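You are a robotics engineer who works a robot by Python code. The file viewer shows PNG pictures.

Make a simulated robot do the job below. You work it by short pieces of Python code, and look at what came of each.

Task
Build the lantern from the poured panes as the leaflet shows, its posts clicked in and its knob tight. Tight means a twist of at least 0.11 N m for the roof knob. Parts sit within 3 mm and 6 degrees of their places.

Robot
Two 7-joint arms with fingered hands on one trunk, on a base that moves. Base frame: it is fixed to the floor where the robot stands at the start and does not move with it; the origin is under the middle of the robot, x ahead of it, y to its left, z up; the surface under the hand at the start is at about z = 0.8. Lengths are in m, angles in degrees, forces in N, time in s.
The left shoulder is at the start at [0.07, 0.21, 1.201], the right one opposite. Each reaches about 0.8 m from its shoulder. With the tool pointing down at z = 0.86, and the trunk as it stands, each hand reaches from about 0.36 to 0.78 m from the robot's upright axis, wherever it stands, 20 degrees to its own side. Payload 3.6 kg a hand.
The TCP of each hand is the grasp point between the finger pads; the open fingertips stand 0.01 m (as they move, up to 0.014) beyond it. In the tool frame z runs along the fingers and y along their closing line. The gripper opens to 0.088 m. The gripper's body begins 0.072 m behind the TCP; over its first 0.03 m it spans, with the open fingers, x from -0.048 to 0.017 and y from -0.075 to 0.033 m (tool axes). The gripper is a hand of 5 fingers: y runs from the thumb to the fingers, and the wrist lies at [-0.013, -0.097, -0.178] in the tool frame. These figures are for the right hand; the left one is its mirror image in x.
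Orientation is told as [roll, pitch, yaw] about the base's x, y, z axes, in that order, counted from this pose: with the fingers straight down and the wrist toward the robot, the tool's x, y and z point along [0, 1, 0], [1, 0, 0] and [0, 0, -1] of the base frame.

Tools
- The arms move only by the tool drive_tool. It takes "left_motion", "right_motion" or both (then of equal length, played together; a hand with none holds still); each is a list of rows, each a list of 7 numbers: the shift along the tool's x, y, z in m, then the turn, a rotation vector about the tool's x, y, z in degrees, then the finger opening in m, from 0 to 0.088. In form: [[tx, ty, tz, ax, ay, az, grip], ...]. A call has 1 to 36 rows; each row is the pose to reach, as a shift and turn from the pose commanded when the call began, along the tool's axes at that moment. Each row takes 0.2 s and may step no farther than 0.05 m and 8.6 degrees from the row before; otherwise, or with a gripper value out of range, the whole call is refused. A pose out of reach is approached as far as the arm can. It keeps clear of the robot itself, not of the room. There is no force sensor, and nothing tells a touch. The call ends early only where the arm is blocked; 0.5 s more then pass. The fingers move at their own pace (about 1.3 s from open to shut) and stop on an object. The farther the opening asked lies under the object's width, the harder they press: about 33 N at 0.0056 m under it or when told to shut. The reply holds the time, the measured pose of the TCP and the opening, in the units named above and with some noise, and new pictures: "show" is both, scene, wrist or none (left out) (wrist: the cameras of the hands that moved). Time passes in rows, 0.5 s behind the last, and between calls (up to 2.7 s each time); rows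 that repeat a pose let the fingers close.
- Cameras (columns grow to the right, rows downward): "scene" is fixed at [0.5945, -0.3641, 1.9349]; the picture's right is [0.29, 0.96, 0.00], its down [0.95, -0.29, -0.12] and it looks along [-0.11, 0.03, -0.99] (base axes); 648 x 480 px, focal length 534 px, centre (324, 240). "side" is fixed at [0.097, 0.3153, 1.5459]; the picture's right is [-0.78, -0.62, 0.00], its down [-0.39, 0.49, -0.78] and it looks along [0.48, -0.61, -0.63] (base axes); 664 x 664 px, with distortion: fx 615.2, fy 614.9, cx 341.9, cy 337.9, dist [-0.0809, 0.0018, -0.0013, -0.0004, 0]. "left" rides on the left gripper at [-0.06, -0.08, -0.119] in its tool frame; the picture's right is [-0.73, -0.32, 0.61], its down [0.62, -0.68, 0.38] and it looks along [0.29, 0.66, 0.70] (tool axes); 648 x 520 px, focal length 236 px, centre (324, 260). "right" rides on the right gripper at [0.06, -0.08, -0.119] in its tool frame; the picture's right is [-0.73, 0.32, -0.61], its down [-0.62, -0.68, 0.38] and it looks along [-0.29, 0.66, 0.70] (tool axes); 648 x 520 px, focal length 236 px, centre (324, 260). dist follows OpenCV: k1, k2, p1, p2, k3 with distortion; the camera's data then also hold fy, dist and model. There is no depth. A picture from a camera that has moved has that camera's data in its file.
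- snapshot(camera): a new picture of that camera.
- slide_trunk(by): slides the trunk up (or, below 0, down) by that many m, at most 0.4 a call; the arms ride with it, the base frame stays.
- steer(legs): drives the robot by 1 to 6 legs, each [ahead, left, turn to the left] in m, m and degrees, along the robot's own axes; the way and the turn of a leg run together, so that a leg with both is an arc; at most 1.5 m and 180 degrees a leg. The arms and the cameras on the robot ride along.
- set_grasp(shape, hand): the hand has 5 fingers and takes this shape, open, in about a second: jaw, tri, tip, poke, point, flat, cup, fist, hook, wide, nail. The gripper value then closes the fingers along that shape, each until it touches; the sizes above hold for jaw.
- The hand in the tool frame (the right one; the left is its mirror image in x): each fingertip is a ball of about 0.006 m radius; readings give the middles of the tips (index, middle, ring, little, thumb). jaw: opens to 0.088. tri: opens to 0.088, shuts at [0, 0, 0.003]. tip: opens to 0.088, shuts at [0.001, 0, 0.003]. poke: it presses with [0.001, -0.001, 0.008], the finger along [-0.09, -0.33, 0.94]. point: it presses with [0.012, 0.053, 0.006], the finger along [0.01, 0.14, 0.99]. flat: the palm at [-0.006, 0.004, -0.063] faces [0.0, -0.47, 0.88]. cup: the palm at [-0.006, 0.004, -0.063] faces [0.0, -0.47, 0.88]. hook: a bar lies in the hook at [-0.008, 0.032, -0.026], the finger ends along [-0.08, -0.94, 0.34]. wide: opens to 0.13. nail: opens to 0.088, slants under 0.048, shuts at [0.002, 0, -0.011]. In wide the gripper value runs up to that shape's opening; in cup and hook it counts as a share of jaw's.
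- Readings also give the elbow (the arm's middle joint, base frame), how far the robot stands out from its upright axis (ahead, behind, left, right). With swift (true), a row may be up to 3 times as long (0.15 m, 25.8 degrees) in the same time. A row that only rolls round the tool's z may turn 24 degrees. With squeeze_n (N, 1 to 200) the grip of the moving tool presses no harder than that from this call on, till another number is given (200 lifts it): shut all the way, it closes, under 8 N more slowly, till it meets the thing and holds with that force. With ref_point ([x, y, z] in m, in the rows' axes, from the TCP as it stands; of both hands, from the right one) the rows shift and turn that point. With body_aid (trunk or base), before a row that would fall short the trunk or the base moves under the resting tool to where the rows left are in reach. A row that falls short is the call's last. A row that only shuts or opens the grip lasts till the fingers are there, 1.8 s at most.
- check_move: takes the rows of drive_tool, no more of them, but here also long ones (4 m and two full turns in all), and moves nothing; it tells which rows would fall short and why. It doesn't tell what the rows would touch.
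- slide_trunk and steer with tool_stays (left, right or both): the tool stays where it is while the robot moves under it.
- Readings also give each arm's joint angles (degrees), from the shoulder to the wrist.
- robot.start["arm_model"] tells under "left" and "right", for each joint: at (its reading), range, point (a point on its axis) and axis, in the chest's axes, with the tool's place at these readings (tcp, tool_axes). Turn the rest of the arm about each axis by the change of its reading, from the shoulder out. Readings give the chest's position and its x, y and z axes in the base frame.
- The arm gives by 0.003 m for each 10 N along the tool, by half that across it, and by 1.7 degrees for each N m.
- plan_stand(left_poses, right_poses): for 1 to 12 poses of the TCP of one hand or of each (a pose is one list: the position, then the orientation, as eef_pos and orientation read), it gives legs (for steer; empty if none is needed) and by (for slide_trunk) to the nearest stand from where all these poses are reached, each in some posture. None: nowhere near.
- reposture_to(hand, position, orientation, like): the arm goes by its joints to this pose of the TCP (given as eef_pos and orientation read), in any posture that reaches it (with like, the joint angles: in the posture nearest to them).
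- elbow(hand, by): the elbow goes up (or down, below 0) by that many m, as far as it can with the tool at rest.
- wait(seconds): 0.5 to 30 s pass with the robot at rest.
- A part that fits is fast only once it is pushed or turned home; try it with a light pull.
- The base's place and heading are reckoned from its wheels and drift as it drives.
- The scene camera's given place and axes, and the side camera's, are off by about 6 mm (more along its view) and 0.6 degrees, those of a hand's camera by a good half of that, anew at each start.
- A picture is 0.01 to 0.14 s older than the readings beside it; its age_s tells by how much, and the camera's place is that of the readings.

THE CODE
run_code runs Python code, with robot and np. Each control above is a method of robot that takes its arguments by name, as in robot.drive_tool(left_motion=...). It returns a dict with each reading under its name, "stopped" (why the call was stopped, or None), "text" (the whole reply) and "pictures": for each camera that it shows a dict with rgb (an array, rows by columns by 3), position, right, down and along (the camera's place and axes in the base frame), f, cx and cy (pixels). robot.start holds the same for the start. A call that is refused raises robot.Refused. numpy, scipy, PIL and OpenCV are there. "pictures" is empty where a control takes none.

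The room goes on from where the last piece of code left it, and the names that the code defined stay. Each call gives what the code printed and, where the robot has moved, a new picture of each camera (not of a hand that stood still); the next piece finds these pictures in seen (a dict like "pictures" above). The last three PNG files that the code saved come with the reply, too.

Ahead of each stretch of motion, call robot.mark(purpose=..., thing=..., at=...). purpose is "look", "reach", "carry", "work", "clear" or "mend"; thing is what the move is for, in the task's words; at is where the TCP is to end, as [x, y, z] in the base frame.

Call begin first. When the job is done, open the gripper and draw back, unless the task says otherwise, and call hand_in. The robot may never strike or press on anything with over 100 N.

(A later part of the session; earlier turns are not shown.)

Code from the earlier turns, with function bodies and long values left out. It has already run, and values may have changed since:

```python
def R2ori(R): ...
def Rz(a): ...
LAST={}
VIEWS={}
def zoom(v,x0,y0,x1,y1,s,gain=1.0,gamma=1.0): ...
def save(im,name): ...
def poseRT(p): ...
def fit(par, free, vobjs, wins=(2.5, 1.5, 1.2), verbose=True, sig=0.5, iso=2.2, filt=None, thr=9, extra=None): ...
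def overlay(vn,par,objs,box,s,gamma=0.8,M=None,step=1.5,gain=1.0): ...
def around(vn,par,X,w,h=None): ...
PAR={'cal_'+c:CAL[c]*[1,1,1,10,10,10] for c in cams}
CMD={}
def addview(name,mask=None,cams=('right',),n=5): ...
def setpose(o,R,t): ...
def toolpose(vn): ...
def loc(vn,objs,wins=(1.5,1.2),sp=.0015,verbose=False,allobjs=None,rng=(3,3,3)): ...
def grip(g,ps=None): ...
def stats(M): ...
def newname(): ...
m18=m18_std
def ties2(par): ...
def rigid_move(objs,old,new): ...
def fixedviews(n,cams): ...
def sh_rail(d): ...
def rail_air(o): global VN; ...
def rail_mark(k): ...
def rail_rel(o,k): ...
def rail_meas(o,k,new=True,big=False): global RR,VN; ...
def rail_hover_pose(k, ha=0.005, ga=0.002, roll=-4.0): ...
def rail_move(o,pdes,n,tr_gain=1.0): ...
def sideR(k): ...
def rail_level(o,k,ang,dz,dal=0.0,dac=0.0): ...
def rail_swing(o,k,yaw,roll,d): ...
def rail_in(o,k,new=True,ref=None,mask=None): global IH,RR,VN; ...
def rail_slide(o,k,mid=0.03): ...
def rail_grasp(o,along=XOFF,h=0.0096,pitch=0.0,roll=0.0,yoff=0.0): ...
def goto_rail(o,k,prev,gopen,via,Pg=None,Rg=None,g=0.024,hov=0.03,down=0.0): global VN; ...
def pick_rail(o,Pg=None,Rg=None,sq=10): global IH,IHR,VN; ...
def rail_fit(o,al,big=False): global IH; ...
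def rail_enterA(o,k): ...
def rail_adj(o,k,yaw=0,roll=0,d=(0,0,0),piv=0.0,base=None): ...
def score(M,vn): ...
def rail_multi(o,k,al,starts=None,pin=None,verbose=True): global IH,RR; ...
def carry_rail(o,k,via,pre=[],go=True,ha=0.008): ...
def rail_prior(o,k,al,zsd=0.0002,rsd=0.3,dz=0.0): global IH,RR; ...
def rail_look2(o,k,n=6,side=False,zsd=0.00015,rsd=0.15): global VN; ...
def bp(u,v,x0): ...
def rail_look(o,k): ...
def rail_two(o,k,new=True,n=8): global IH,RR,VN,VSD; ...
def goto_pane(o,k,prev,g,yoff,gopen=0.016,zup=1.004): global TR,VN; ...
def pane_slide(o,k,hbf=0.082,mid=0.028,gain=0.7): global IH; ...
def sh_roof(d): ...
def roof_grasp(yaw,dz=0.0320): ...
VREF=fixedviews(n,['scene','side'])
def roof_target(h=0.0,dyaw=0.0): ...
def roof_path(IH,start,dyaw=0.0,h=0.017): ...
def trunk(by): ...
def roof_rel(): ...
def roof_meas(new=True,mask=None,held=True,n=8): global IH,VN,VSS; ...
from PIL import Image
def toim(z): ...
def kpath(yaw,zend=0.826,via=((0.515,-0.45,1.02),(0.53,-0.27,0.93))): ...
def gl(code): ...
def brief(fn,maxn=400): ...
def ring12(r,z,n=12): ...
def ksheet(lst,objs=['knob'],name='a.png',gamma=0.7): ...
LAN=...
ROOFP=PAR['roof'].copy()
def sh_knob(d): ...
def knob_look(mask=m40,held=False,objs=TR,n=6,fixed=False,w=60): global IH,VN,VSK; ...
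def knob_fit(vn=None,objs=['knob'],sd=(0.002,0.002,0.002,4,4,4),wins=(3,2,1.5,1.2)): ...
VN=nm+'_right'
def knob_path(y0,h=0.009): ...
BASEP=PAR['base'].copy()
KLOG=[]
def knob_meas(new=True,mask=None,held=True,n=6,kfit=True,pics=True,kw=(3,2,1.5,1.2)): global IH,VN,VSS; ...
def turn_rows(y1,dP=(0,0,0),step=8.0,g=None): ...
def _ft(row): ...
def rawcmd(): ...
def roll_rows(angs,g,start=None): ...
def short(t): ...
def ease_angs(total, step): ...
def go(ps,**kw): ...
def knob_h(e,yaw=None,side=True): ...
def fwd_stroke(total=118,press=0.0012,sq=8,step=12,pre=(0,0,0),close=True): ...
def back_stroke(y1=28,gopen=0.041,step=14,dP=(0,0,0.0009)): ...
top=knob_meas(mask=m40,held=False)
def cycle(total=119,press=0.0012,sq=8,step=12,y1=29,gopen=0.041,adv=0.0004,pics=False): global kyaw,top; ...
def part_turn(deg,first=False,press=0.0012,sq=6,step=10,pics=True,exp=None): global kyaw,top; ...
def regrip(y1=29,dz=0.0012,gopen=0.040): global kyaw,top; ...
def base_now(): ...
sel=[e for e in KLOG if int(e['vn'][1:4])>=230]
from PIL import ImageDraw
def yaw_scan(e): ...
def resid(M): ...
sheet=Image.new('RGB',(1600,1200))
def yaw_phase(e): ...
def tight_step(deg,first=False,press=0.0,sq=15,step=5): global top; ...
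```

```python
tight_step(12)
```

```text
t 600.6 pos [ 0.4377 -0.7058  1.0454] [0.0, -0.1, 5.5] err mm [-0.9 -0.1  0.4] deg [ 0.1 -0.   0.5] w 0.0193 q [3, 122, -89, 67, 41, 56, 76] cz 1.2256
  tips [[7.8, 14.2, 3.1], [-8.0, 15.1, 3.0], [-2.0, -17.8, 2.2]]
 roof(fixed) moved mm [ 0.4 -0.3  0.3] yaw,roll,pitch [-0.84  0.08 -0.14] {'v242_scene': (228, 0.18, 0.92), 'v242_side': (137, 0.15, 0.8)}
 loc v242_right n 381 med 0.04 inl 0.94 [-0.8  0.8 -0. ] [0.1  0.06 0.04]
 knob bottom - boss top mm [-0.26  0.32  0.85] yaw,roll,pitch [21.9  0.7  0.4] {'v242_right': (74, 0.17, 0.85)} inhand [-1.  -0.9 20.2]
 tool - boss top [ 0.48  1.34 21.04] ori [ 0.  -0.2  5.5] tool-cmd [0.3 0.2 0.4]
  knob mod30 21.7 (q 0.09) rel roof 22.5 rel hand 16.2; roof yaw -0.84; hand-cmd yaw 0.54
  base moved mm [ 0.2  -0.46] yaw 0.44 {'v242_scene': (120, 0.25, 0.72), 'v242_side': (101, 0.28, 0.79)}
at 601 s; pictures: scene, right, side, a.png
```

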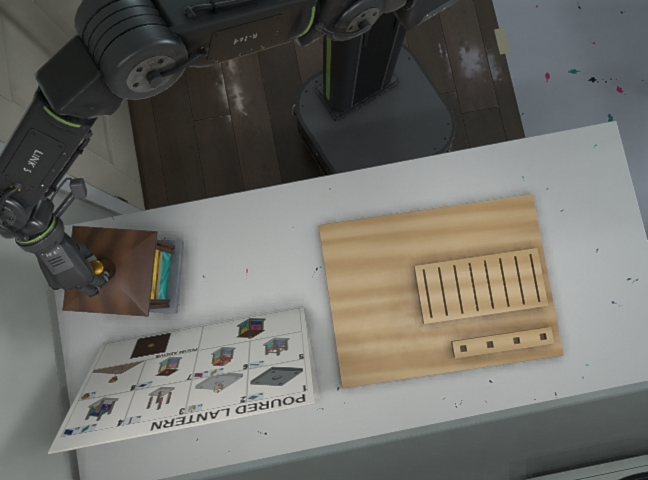

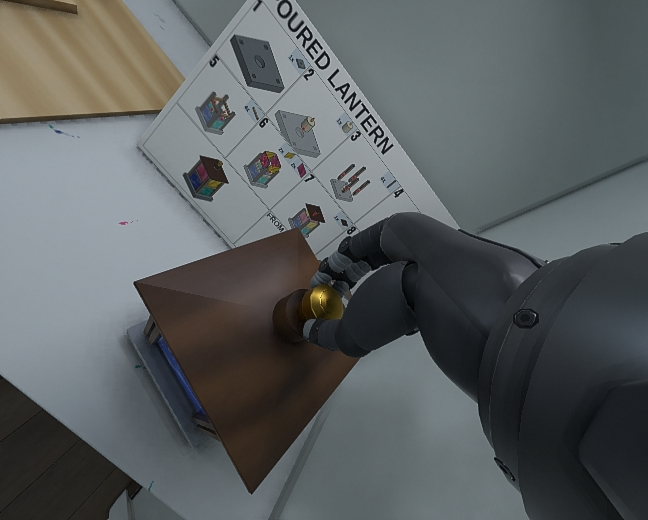

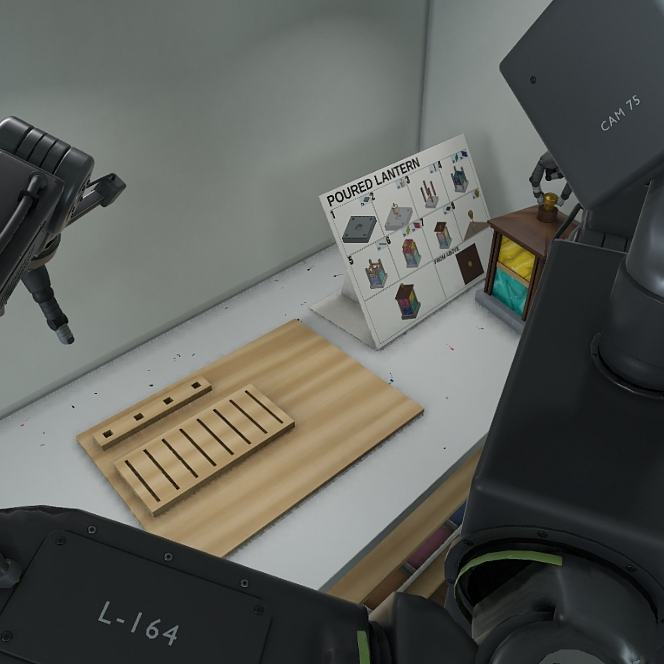

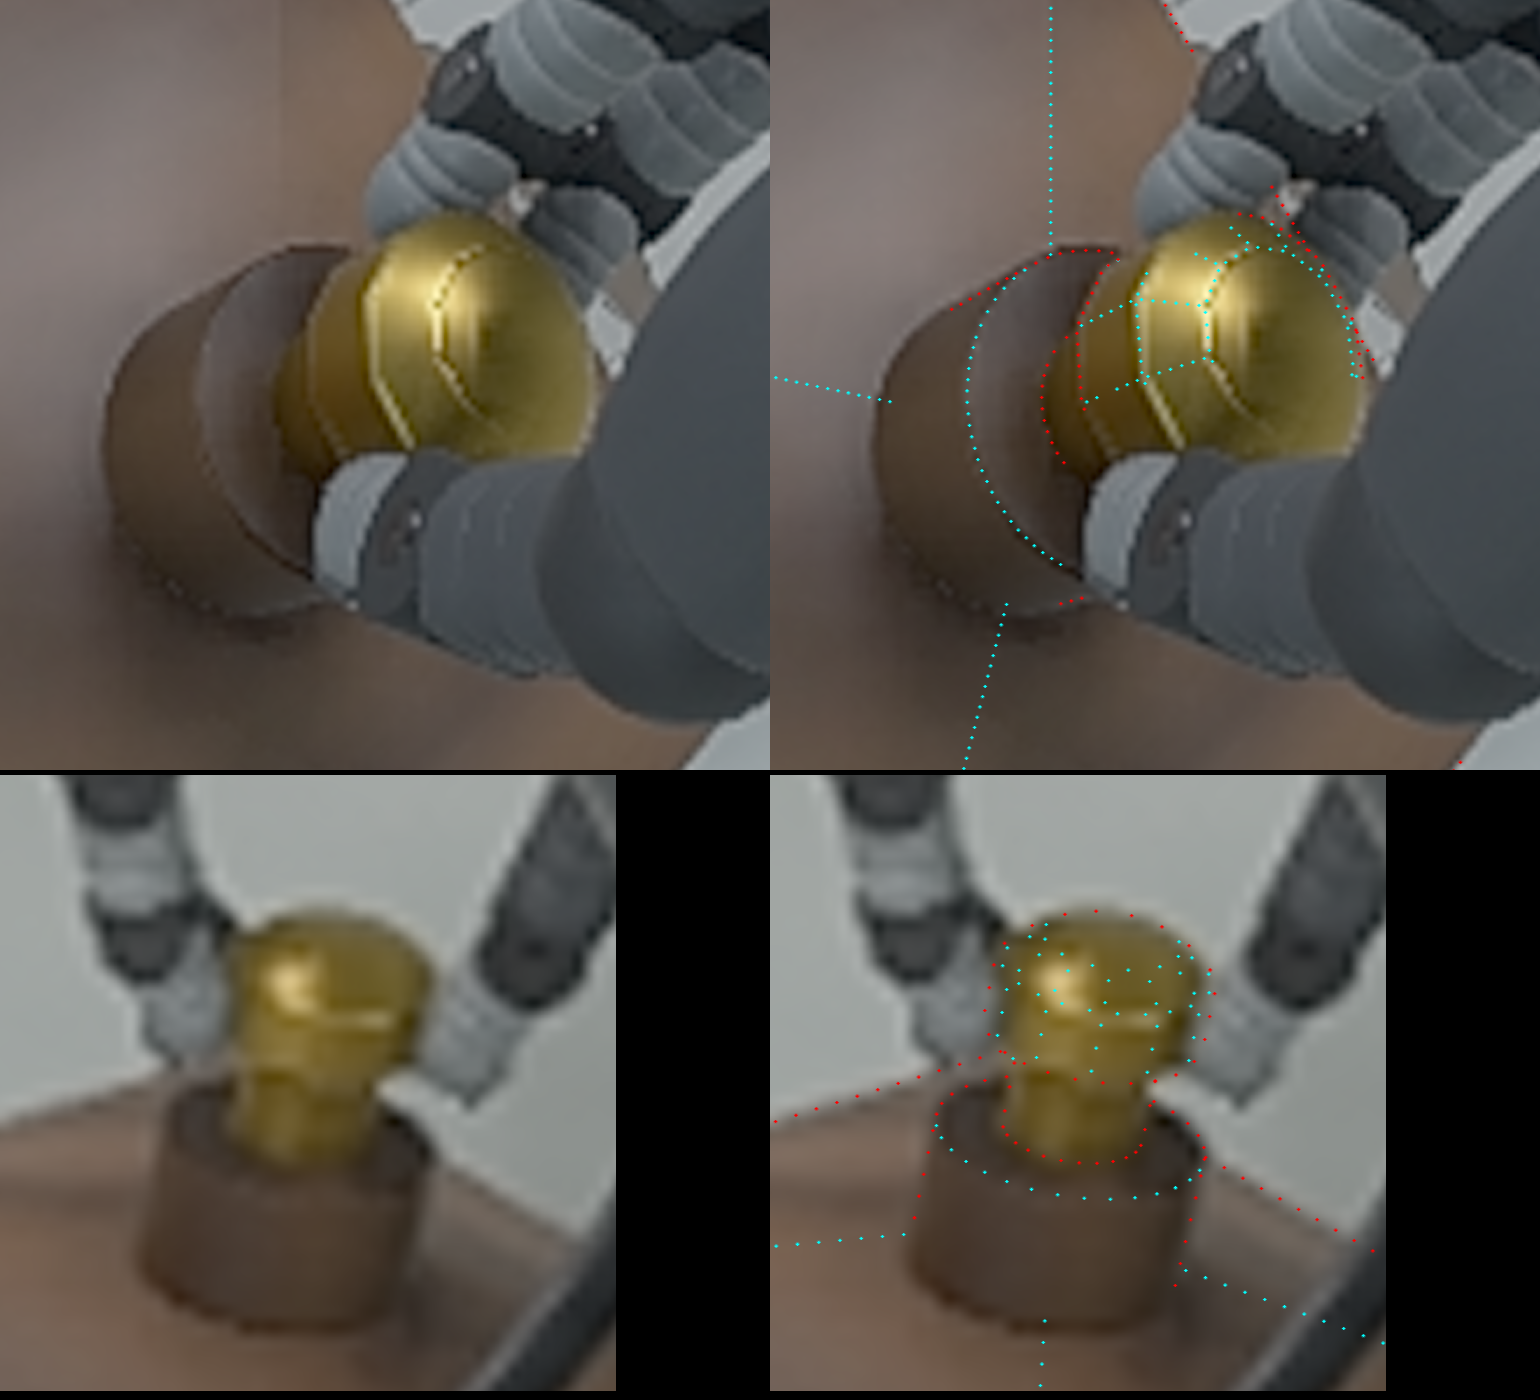

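```python
tight_step(15,sq=18)
if abs(KLOG[-1]['roof'][3]-ROOFP[3])<2.5: tight_step(15,sq=18)
```

```text
t 602.0 pos [ 0.4376 -0.7053  1.0452] [0.2, 0.0, -9.4] err mm [-1.   0.4  0.2] deg [0.3 0.1 0.6] w 0.0185 q [2, 127, -88, 76, 47, 44, 82] cz 1.2271
  tips [[7.0, 12.9, 3.5], [-8.0, 15.1, 3.0], [-3.6, -17.6, 2.3]]
 roof(fixed) moved mm [ 0.2 -0.1  0.4] yaw,roll,pitch [-0.99  0.08 -0.07] {'v243_scene': (218, 0.16, 0.94), 'v243_side': (132, 0.17, 0.78)}
 loc v243_right n 412 med 0.06 inl 0.94 [-0.5  1.3 -0.8] [ 0.07 -0.04  0.05]
 knob bottom - boss top mm [0.11 0.17 0.7 ] yaw,roll,pitch [23.6  0.5  0.2] {'v243_right': (62, 0.22, 0.79)} inhand [-1.5 -0.1 20.1]
 tool - boss top [ 0.47  1.51 20.83] ori [ 0.3 -0.  -9.3] tool-cmd [0.2 0.6 0.2]
  knob mod30 9.5 (q 0.04) rel roof 10.5 rel hand 18.8; roof yaw -0.99; hand-cmd yaw 0.68
  base moved mm [ 0.17 -0.43] yaw 0.41 {'v243_scene': (118, 0.26, 0.72), 'v243_side': (100, 0.25, 0.81)}
t 603.5 pos [ 0.4408 -0.7048  1.0468] [0.1, 0.1, -24.9] err mm [2.2 0.9 1.8] deg [0.2 0.1 0.1] w 0.0127 q [-2, 131, -86, 84, 55, 32, 88] cz 1.2259
  tips [[7.1, 6.1, 0.8], [-7.3, 9.2, 1.7], [12.6, 1.9, -3.5]]
 roof(fixed) moved mm [-1.5 -1.   1.4] yaw,roll,pitch [-1.26 -0.28 -0.22] {'v244_scene': (103, 0.46, 0.52), 'v244_side': (81, 0.22, 0.65)}
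 loc v244_right n 259 med 0.10 inl 0.83 [ 0.6 -1.2  3.6] [ 0.07 -0.06 -0.03]
 knob bottom - boss top mm [ 1.39  0.18 -0.08] yaw,roll,pitch [24.4  0.6 -1.1] {'v244_right': (34, 0.39, 0.56)} inhand [-1.9 -4.7 19. ]
 tool - boss top [ 6.49 -0.09 18.96] ori [  0.1   0.  -24.8] tool-cmd [ 4.4 -1.7 -0.6]
  knob mod30 27.8 (q 0.09) rel roof 29.1 rel hand 22.7; roof yaw -1.26; hand-cmd yaw 0.18
  base moved mm [-0.9  -1.12] yaw -0.11 {'v244_scene': (116, 0.27, 0.69), 'v244_side': (45, 0.53, 0.4)}
at 604 s; pictures: scene, right, side, a.png
```

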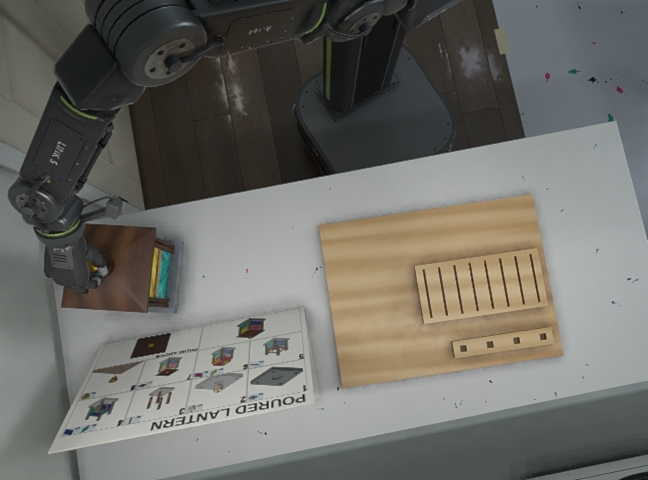

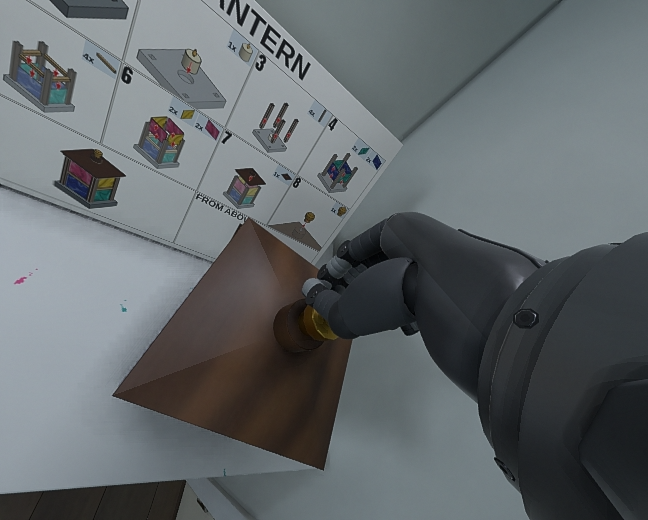

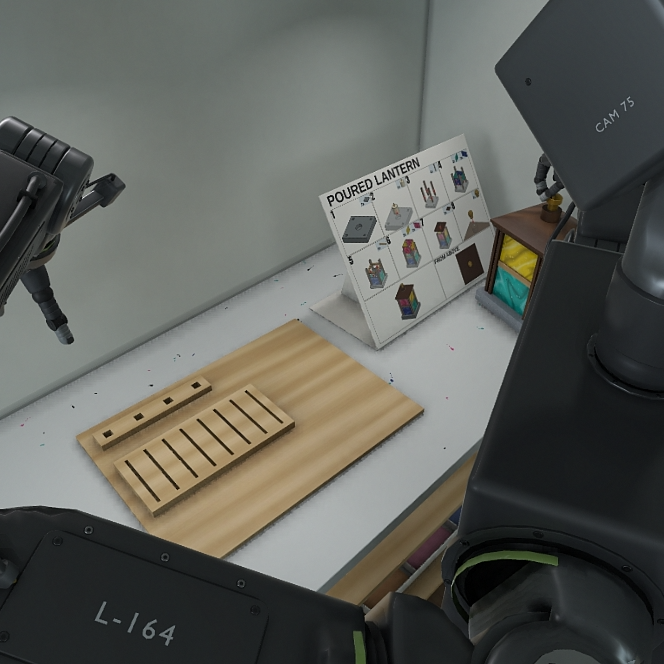

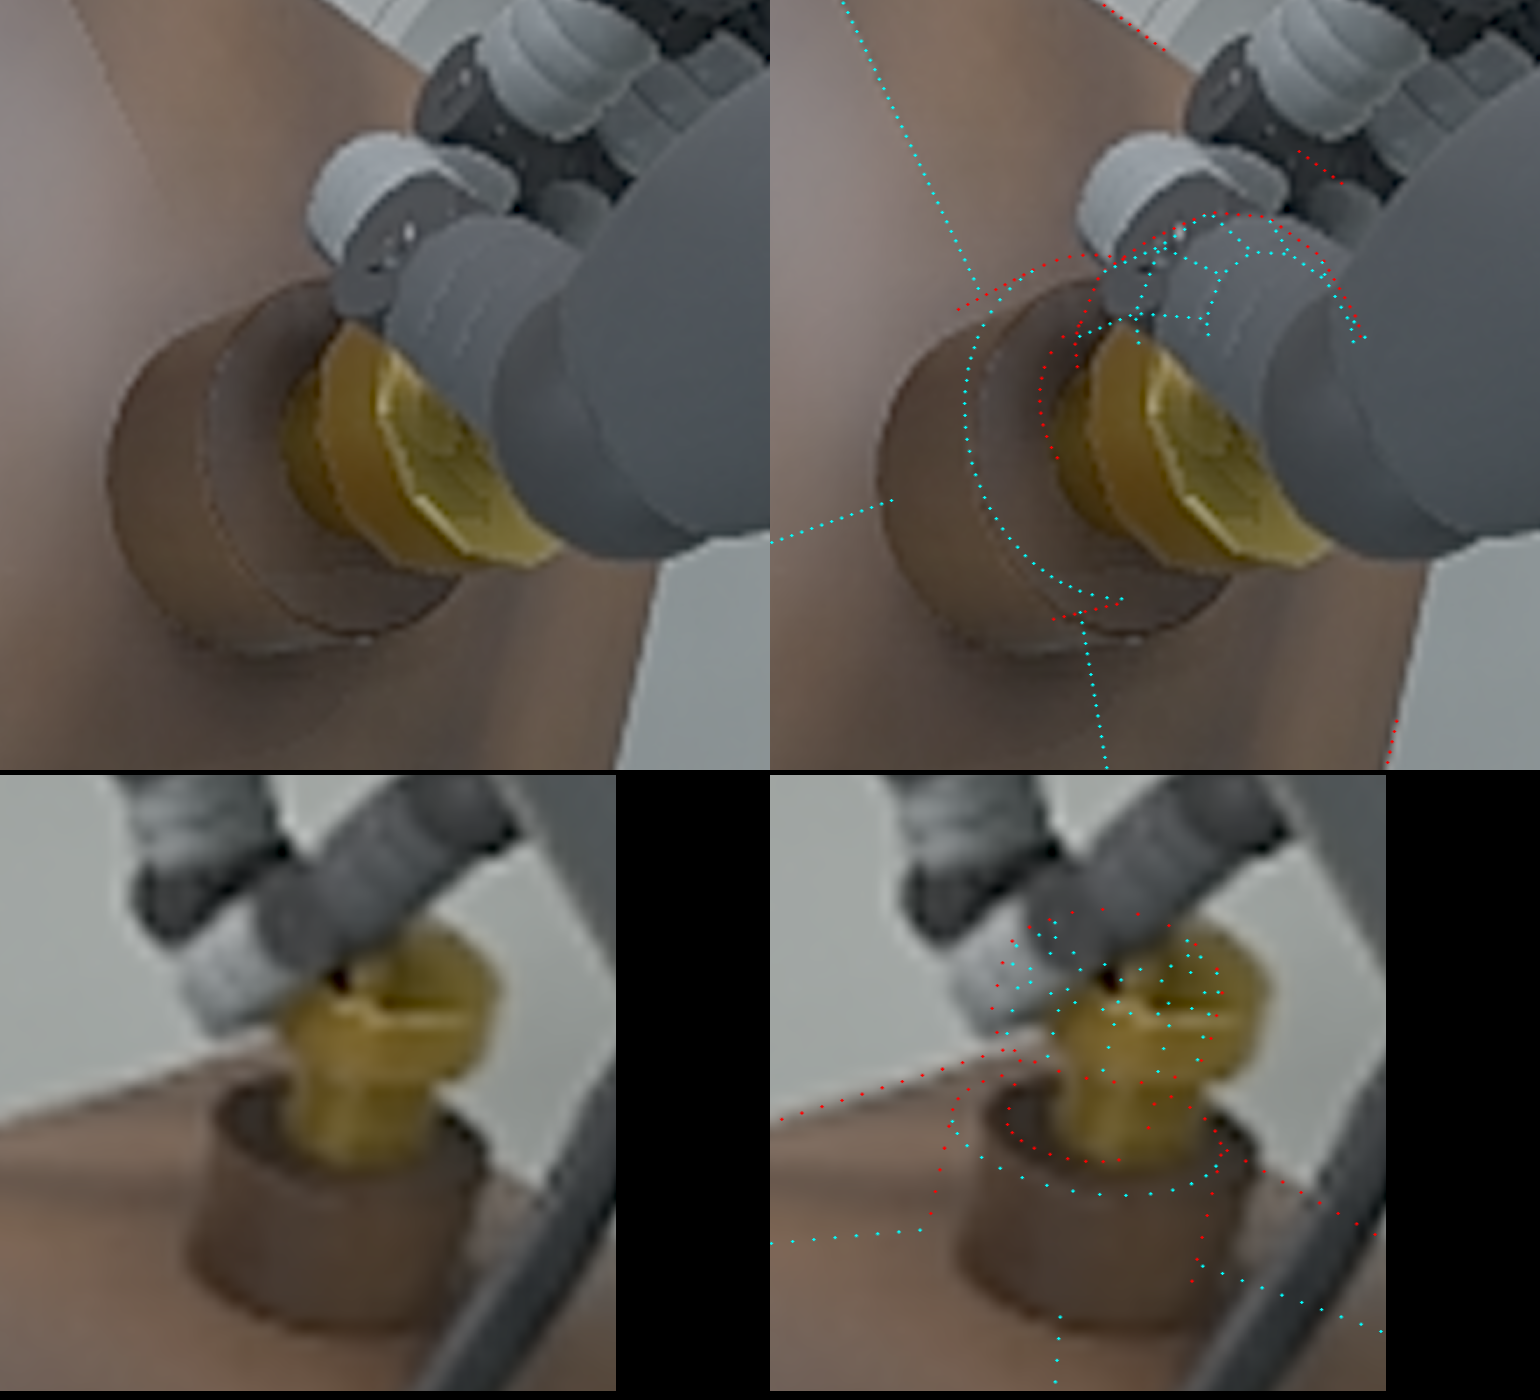

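```python
print(LAST['right_fingertips'])
e=KLOG[-2]
sheet=Image.new('RGB',(1500,1400))
for j,(cam,box,s) in enumerate([('side',(455,150,605,350),5),('scene',(50,200,200,330),5)]):
    pass
a=toim(zoom(VIEWS['v243_side'],455,160,595,350,5,gamma=0.7)); b_=toim(zoom(VIEWS['v244_side'],455,160,595,350,5,gamma=0.7))
sheet=Image.new('RGB',(1400,950)); sheet.paste(a,(0,0)); sheet.paste(b_,(700,0)); sheet.save('a.png')
a=toim(zoom(VIEWS['v243_scene'],50,205,200,330,5,gamma=0.7)); b_=toim(zoom(VIEWS['v244_scene'],50,205,200,330,5,gamma=0.7))
sheet=Image.new('RGB',(1500,625)); sheet.paste(a,(0,0)); sheet.paste(b_,(750,0)); sheet.save('b.png')
toim(zoom(VIEWS['v244_right'],90,190,430,500,4,gamma=0.6)).save('c.png')
print(LAN); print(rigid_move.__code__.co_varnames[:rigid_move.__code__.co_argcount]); brief(ties2); brief(rigid_move)
```

```text
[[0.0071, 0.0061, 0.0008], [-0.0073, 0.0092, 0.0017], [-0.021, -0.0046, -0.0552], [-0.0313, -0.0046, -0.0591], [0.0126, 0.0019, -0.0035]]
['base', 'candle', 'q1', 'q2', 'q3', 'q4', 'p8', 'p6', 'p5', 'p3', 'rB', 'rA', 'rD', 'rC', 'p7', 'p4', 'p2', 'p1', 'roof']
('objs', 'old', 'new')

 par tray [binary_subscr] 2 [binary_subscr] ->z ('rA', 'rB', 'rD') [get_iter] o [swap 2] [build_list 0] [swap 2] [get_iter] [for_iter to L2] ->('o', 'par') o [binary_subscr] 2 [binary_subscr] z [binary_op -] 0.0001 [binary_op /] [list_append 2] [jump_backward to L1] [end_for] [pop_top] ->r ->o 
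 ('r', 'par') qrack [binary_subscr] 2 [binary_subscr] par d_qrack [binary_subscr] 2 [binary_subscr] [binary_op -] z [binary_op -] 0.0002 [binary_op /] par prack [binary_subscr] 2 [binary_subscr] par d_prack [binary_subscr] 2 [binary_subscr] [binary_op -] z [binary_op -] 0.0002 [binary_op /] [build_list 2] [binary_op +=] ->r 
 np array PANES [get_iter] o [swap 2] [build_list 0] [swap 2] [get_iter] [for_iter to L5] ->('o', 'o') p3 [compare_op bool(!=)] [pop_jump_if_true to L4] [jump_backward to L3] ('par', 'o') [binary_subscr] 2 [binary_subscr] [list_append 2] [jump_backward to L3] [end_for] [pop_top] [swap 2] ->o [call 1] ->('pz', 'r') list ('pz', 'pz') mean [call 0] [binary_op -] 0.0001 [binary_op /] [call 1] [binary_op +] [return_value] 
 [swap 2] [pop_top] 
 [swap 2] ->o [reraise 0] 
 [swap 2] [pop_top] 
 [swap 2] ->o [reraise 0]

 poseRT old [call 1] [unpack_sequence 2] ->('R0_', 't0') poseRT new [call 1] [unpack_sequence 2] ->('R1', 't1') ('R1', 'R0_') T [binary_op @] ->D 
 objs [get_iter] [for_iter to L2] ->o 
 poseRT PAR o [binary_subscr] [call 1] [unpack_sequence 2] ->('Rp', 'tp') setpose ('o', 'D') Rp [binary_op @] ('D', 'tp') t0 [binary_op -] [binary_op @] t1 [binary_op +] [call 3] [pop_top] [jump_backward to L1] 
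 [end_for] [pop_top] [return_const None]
at 604 s; pictures: a.png, b.png, c.png
```

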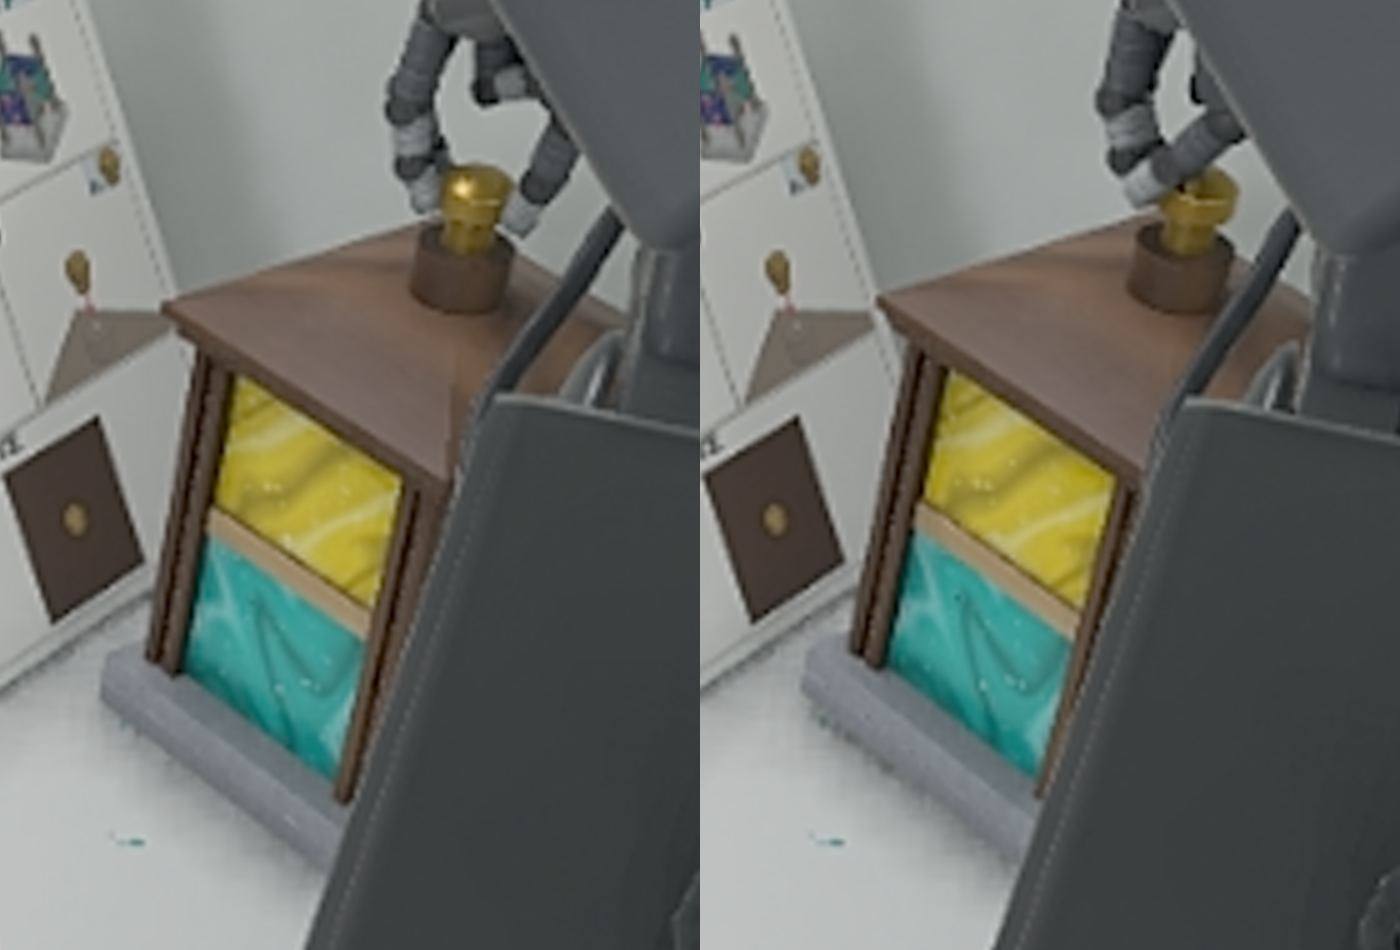

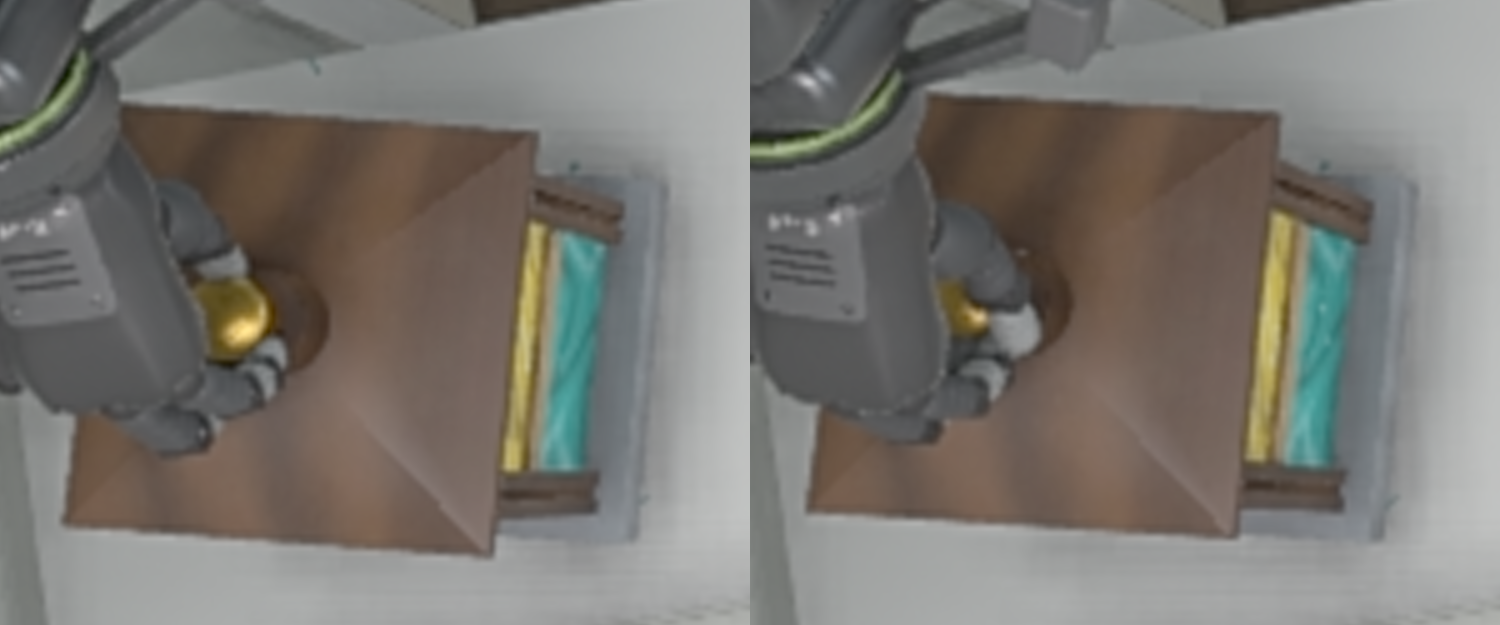

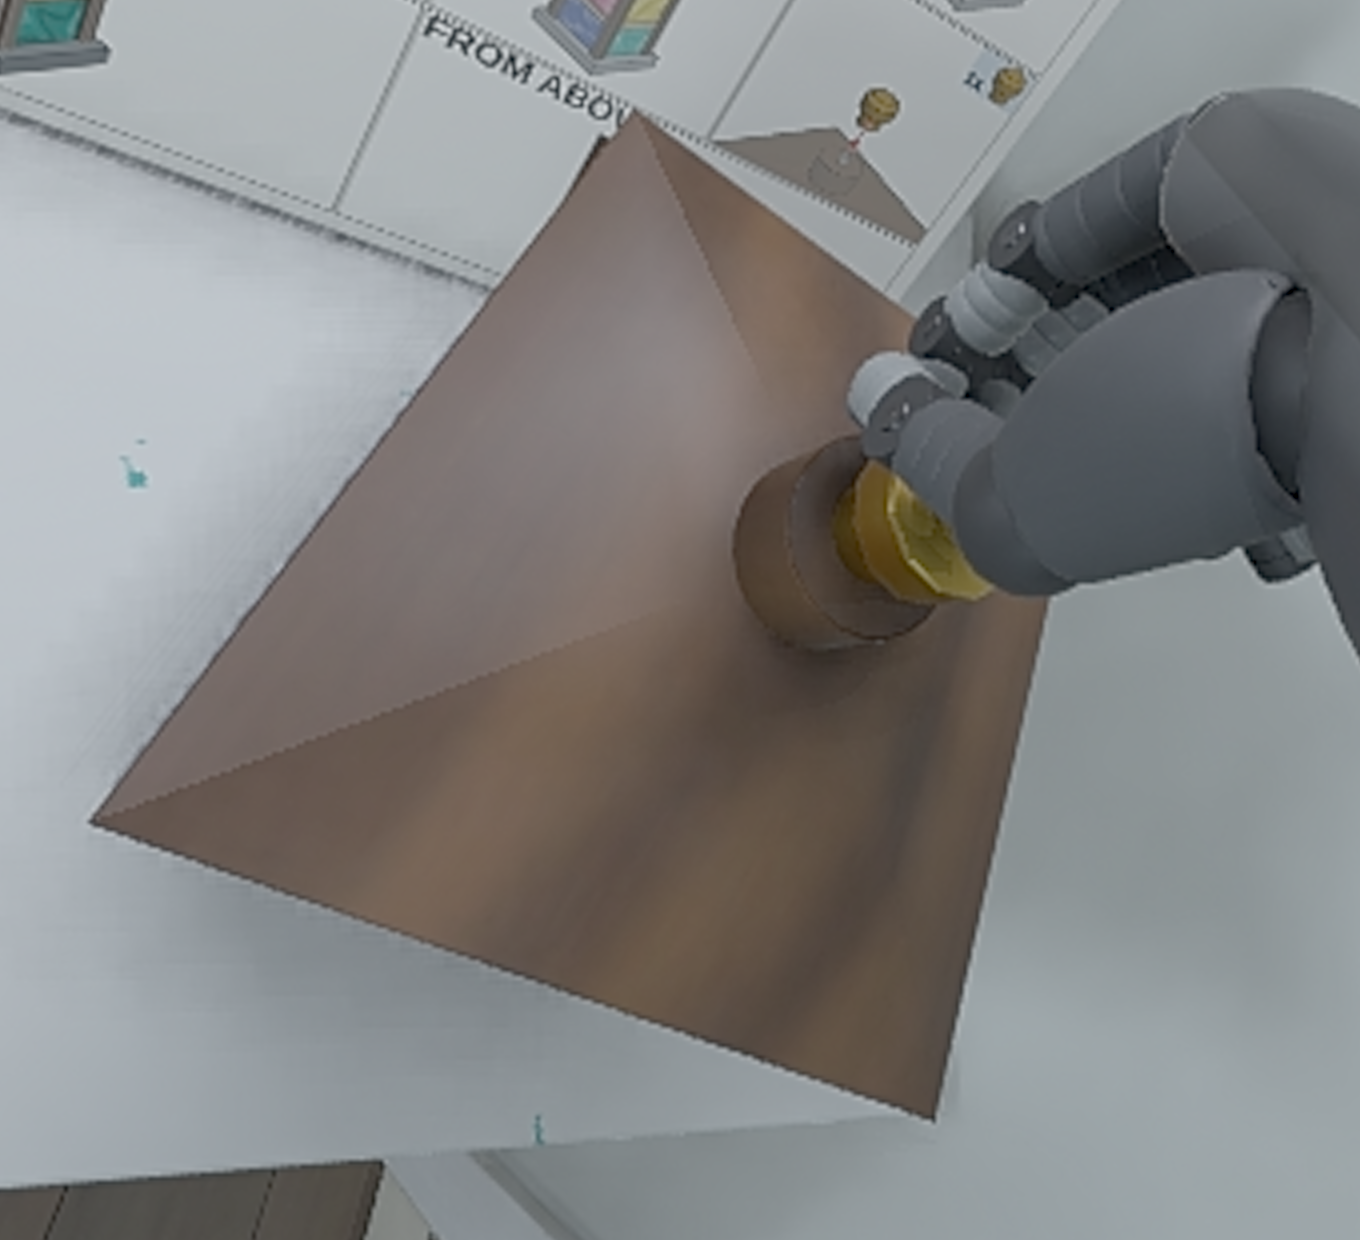

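```python
from scipy.spatial.transform import Rotation as Rot_
SAVE={o:PAR[o].copy() for o in LAN+['knob']}
SAVE['roof']=KLOG[-2]['roof'].copy(); SAVE['knob']=np.r_[KLOG[-2]['top']+[0,0,0.0008],22,0,0]
def set_lantern(tilt_near,tilt_right,dx=0,dy=0,dyaw=0):
    for o in SAVE: PAR[o]=SAVE[o].copy()
    Rb=Rz(BASEP[3]); piv=np.r_[BASEP[:2],0.803]+Rb@np.array([-0.072,-0.072,0])
    D=Rz(dyaw)@Rot_.from_rotvec(np.radians(Rb@np.array([tilt_right,-tilt_near,0]))).as_matrix()
    for o in SAVE:
        Rp_,tp_=poseRT(PAR[o]); setpose(o,D@Rp_,D@(tp_-piv)+piv+[dx,dy,0])
al=LAN+['knob']; res_=[]
for tn_,tr_ in [(1.5,0.0),(1.5,0.8),(2.0,0.5),(1.0,0.5)]:
    set_lantern(tn_,tr_)
    M,SD=fit(PAR,{'roof':(range(6),None,[0.004,0.004,0.003,3,2,2])},{v_:(['roof'],al) for v_ in VSS},wins=(3,2,1.5,1.2),verbose=False,thr=5)
    rr=PAR['roof'].copy(); s1=stats(M)
    M,SD=fit(PAR,{'base':(range(6),None,[0.003,0.003,0.003,3,1,1])},{v_:(['base'],al) for v_ in VSS},wins=(2,1.5,1.2),verbose=False,thr=5)
    print(tn_,tr_,'roof',np.round((rr[:3]-SAVE['roof'][:3])*1000,1),np.round(rr[3:]-SAVE['roof'][3:],2),s1,'\n      base',np.round((PAR['base'][:3]-BASEP[:3])*1000,1),np.round(PAR['base'][3:]-BASEP[3:],2),stats(M))
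    res_.append((sum(s[0]*s[2] for s in s1.values()),rr))
rr=max(res_,key=lambda x:x[0])[1]
set_lantern(0,0); rigid_move(list(SAVE),SAVE['roof'],rr)
PAR['v_'+VN]=np.zeros(6)
loc(VN,['roof'],allobjs=al)
Pt,Rt=toolpose(VN); print('tool',np.round(Pt,4),np.round(R2ori(Rt),1),'reading',LAST['right_eef_pos'],'cmd',np.round(CMD['right']['P'],4))
Rk,tk=poseRT(PAR['knob'])
for hh in [0,0.0137,0.0234,0.0272]: print('knob axis h',hh,'in tool',np.round(Rt.T@(tk+Rk[:,2]*hh-Pt)*1000,1))
print('upright knob in tool',np.round(Rt.T@(SAVE['knob'][:3]+[0,0,0.0234]-Pt)*1000,1))
save(overlay(VN,PAR,al,(90,190,430,500),4,gamma=0.6),'a.png')
save(np.hstack([np.asarray(overlay(v_,PAR,al,around(v_,PAR,PAR['base'][:3]+[0,0,0.12],170,170),4)) for v_ in VSS]),'b.png')
```

```text
1.5 0.0 roof [-5.9  0.3  2.6] [ 0.6   0.76 -1.46] {'v244_scene': (229, 0.16, 0.9), 'v244_side': (114, 0.17, 0.78)} 
      base [-1.1 -0.1  1.9] [-0.34  1.19 -1.41] {'v244_scene': (119, 0.24, 0.82), 'v244_side': (79, 0.11, 0.78)}
1.5 0.8 roof [-5.9  0.3  2.6] [ 0.6   0.77 -1.46] {'v244_scene': (229, 0.17, 0.91), 'v244_side': (116, 0.18, 0.78)} 
      base [-1.2 -0.1  1.2] [-0.43  1.73 -1.37] {'v244_scene': (116, 0.17, 0.91), 'v244_side': (79, 0.11, 0.81)}
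2.0 0.5 roof [-5.9  0.3  2.6] [ 0.59  0.78 -1.45] {'v244_scene': (232, 0.16, 0.9), 'v244_side': (113, 0.17, 0.78)} 
      base [-1.1 -0.1  1.6] [-0.31  1.49 -1.61] {'v244_scene': (113, 0.2, 0.9), 'v244_side': (78, 0.11, 0.79)}
1.0 0.5 roof [-5.9  0.3  2.6] [ 0.6   0.77 -1.44] {'v244_scene': (228, 0.17, 0.91), 'v244_side': (114, 0.17, 0.78)} 
      base [-1.2 -0.1  1.3] [-0.48  1.62 -1.16] {'v244_scene': (118, 0.19, 0.91), 'v244_side': (78, 0.12, 0.83)}
 loc v244_right n 486 med 0.06 inl 0.95 [-0.1 -0.7 -0.3] [-0.05 -0.01  0.06]
tool [ 0.4404 -0.705   1.0464] [  0.   0. -25.] reading [0.4408, -0.7048, 1.0468] cmd [ 0.4386 -0.7057  1.045 ]
knob axis h 0 in tool [-5.3 -7.6 18.6]
knob axis h 0.0137 in tool [-5.5 -8.   4.9]
knob axis h 0.0234 in tool [-5.6 -8.2 -4.8]
knob axis h 0.0272 in tool [-5.7 -8.3 -8.5]
upright knob in tool [-2.4 -1.2 -2.2]
at 604 s; pictures: a.png, b.png
```

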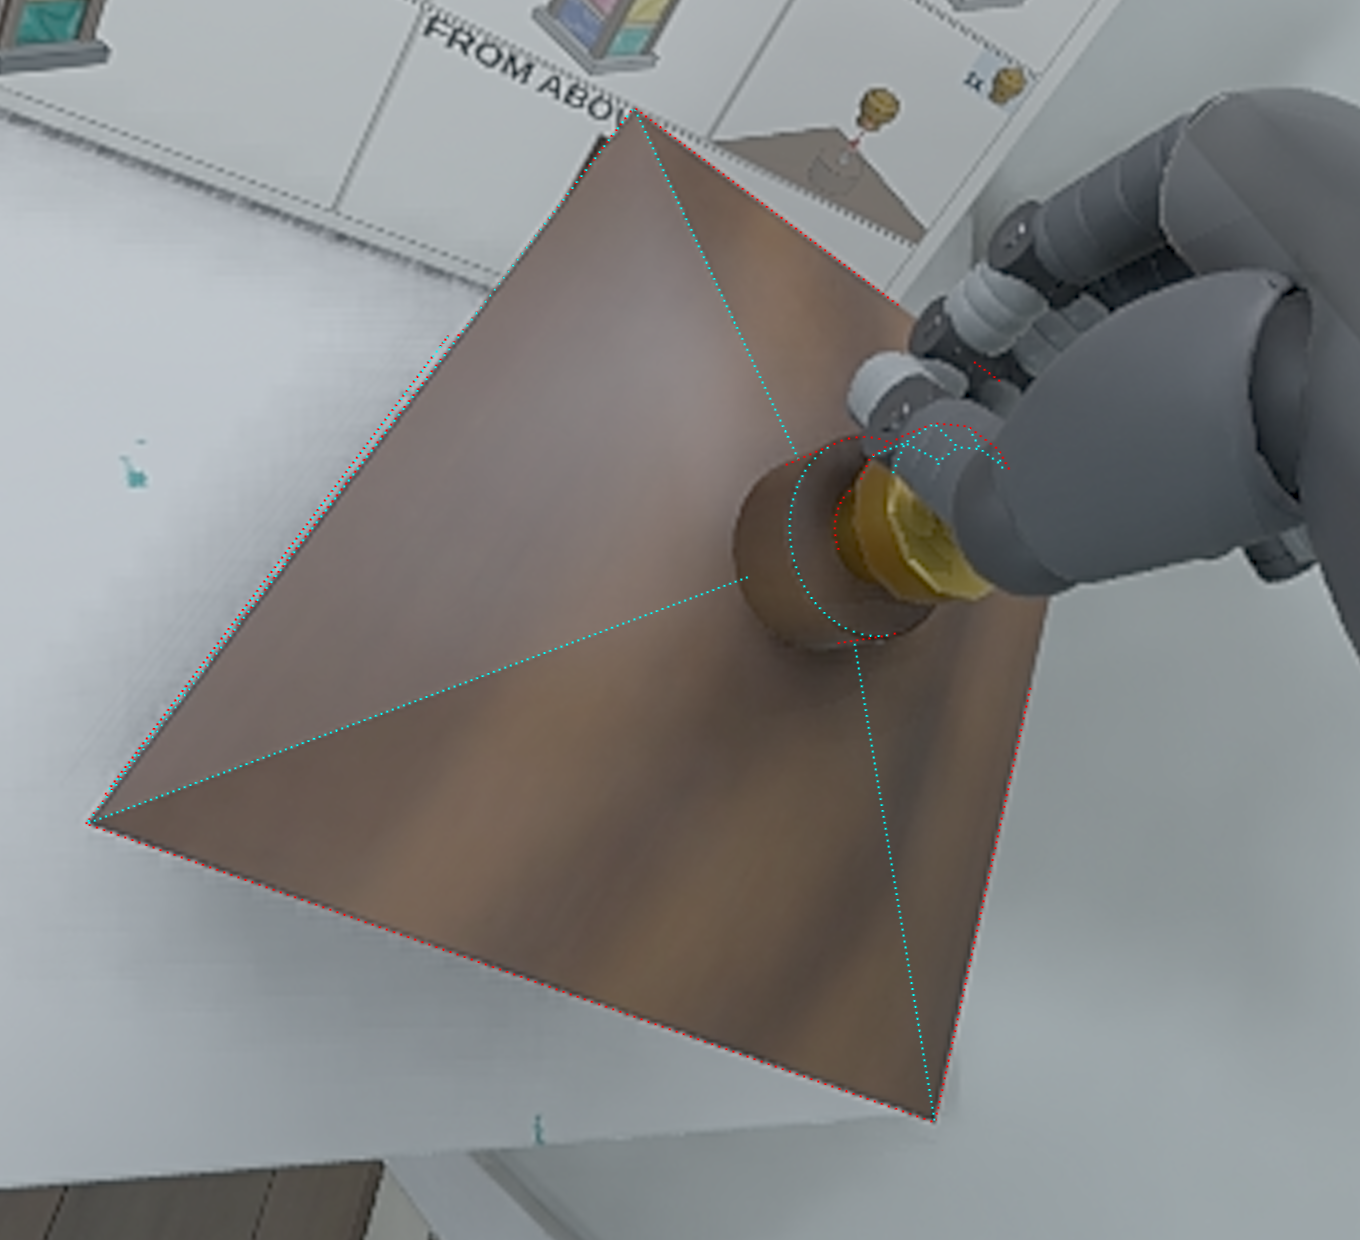

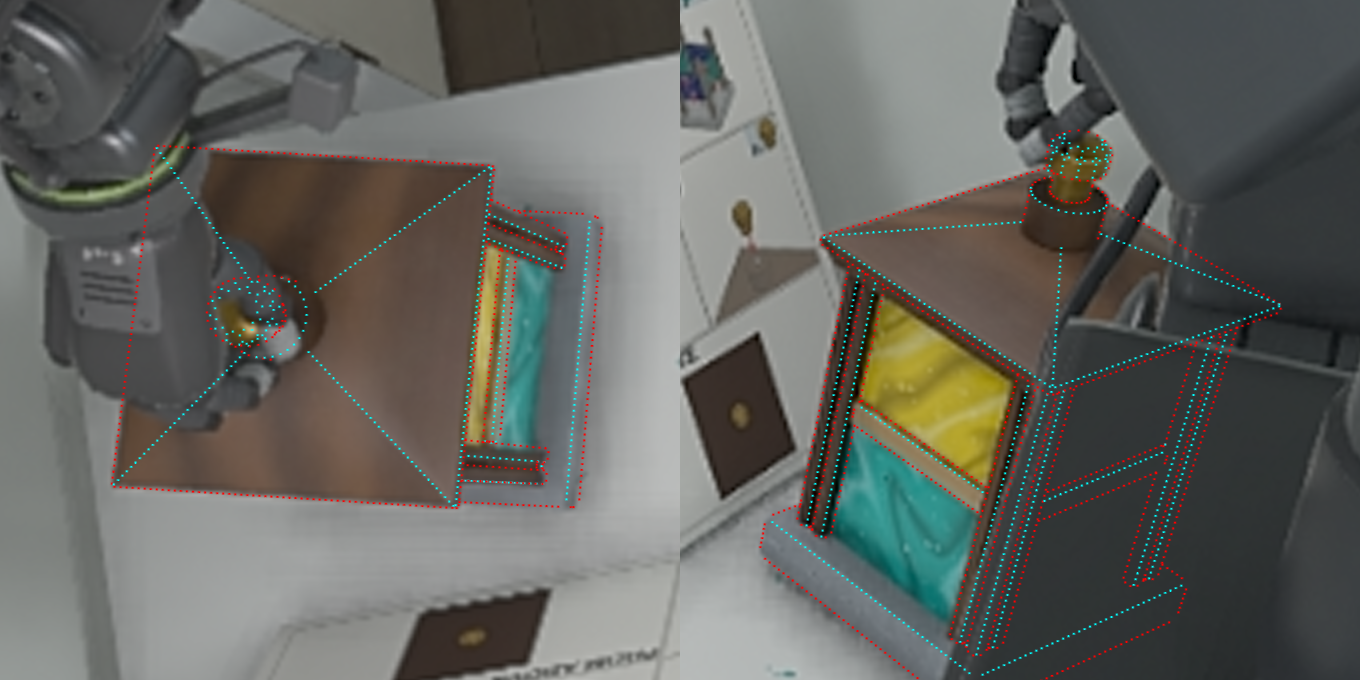

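```python
c=CMD['right']
ends=[(1.0,2.0,0.3),(2.2,4.4,0.7),(3.4,6.8,1.0),(4.8,9.2,1.0),(6.2,11.6,0.5),(7.5,14,-0.5)]
ps=[(c['P']+c['R']@(np.array(d_)/1000),c['R'].copy(),0.0) for d_ in ends]
robot.mark(purpose='mend',thing='knob (let the rocked lantern down)',at=[float(x) for x in ps[-1][0]])
go(ps)
print(LAST['right_fingertips'])
set_lantern(0,0)
def lantern_fit(n=8,mask=None,wide=True):
    global VN,VSS
    nm=newname(); addview(nm,m18 if mask is None else mask,('right','scene','side'),n=n); VN=nm+'_right'; VSS=fixedviews(nm,['scene','side'])
    for v_,r_ in zip(VSS,VREF): PAR['v_'+v_]=PAR['v_'+r_].copy()
    al=LAN+['knob']; r0=PAR['roof'].copy()
    M,SD=fit(PAR,{'roof':(range(6),None,[0.004,0.004,0.002,3,1.5,1.5])},{v_:(['roof'],al) for v_ in VSS},wins=(3,2,1.5,1.2),verbose=False,thr=5)
    rr=PAR['roof'].copy(); print('roof',np.round((rr[:3]-ROOFP[:3])*1000,1),np.round(rr[3:]-ROOFP[3:],2),stats(M))
    rigid_move(['knob'],r0,rr)
    b0=PAR['base'].copy()
    M,SD=fit(PAR,{'base':(range(6),None,[0.003,0.003,0.001,3,0.7,0.7])},{v_:(['base'],al) for v_ in VSS},wins=(2,1.5,1.2),verbose=False,thr=5)
    print('base',np.round((PAR['base'][:3]-BASEP[:3])*1000,1),np.round(PAR['base'][3:]-BASEP[3:],2),stats(M))
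    return b0
b0=lantern_fit()
loc(VN,['roof'],allobjs=LAN+['knob'])
Pt,Rt=toolpose(VN); Rk,tk=poseRT(PAR['knob'])
print('knob band top in tool',np.round(Rt.T@(tk+Rk[:,2]*0.0234-Pt)*1000,1))
save(overlay(VN,PAR,LAN+['knob'],(90,190,430,500),4,gamma=0.6),'a.png')
save(np.hstack([np.asarray(overlay(v_,PAR,LAN+['knob'],around(v_,PAR,PAR['base'][:3]+[0,0,0.12],170,170),4)) for v_ in VSS]),'b.png')
```

```text
t 605.5 pos [ 0.4564 -0.7076  1.0454] [-0.1, 0.2, -25.0] err mm [ 2.  -2.8 -0.1] deg [ 0.1  0.3 -0. ] w 0.0001 q [-5, 130, -83, 83, 54, 31, 91] cz 1.225
[[0.0052, 0.0067, 0.004], [-0.007, -0.0023, 0.0007], [-0.021, -0.0046, -0.0552], [-0.0313, -0.0046, -0.0591], [0.0022, 0.004, -0.0017]]
roof [-1.1  1.7  2.1] [-0.39 -0.09 -1.24] {'v245_scene': (191, 0.16, 0.9), 'v245_side': (122, 0.16, 0.79)}
base [-0.5 -0.1 -0.2] [-0.33  0.98  0.09] {'v245_scene': (125, 0.22, 0.81), 'v245_side': (97, 0.22, 0.85)}
 loc v245_right n 556 med 0.05 inl 0.96 [-0.4  1.   0.1] [-0.16 -0.04 -0.05]
knob band top in tool [ -6.  -19.8  -4.9]
at 606 s; pictures: scene, right, side, a.png, b.png
```

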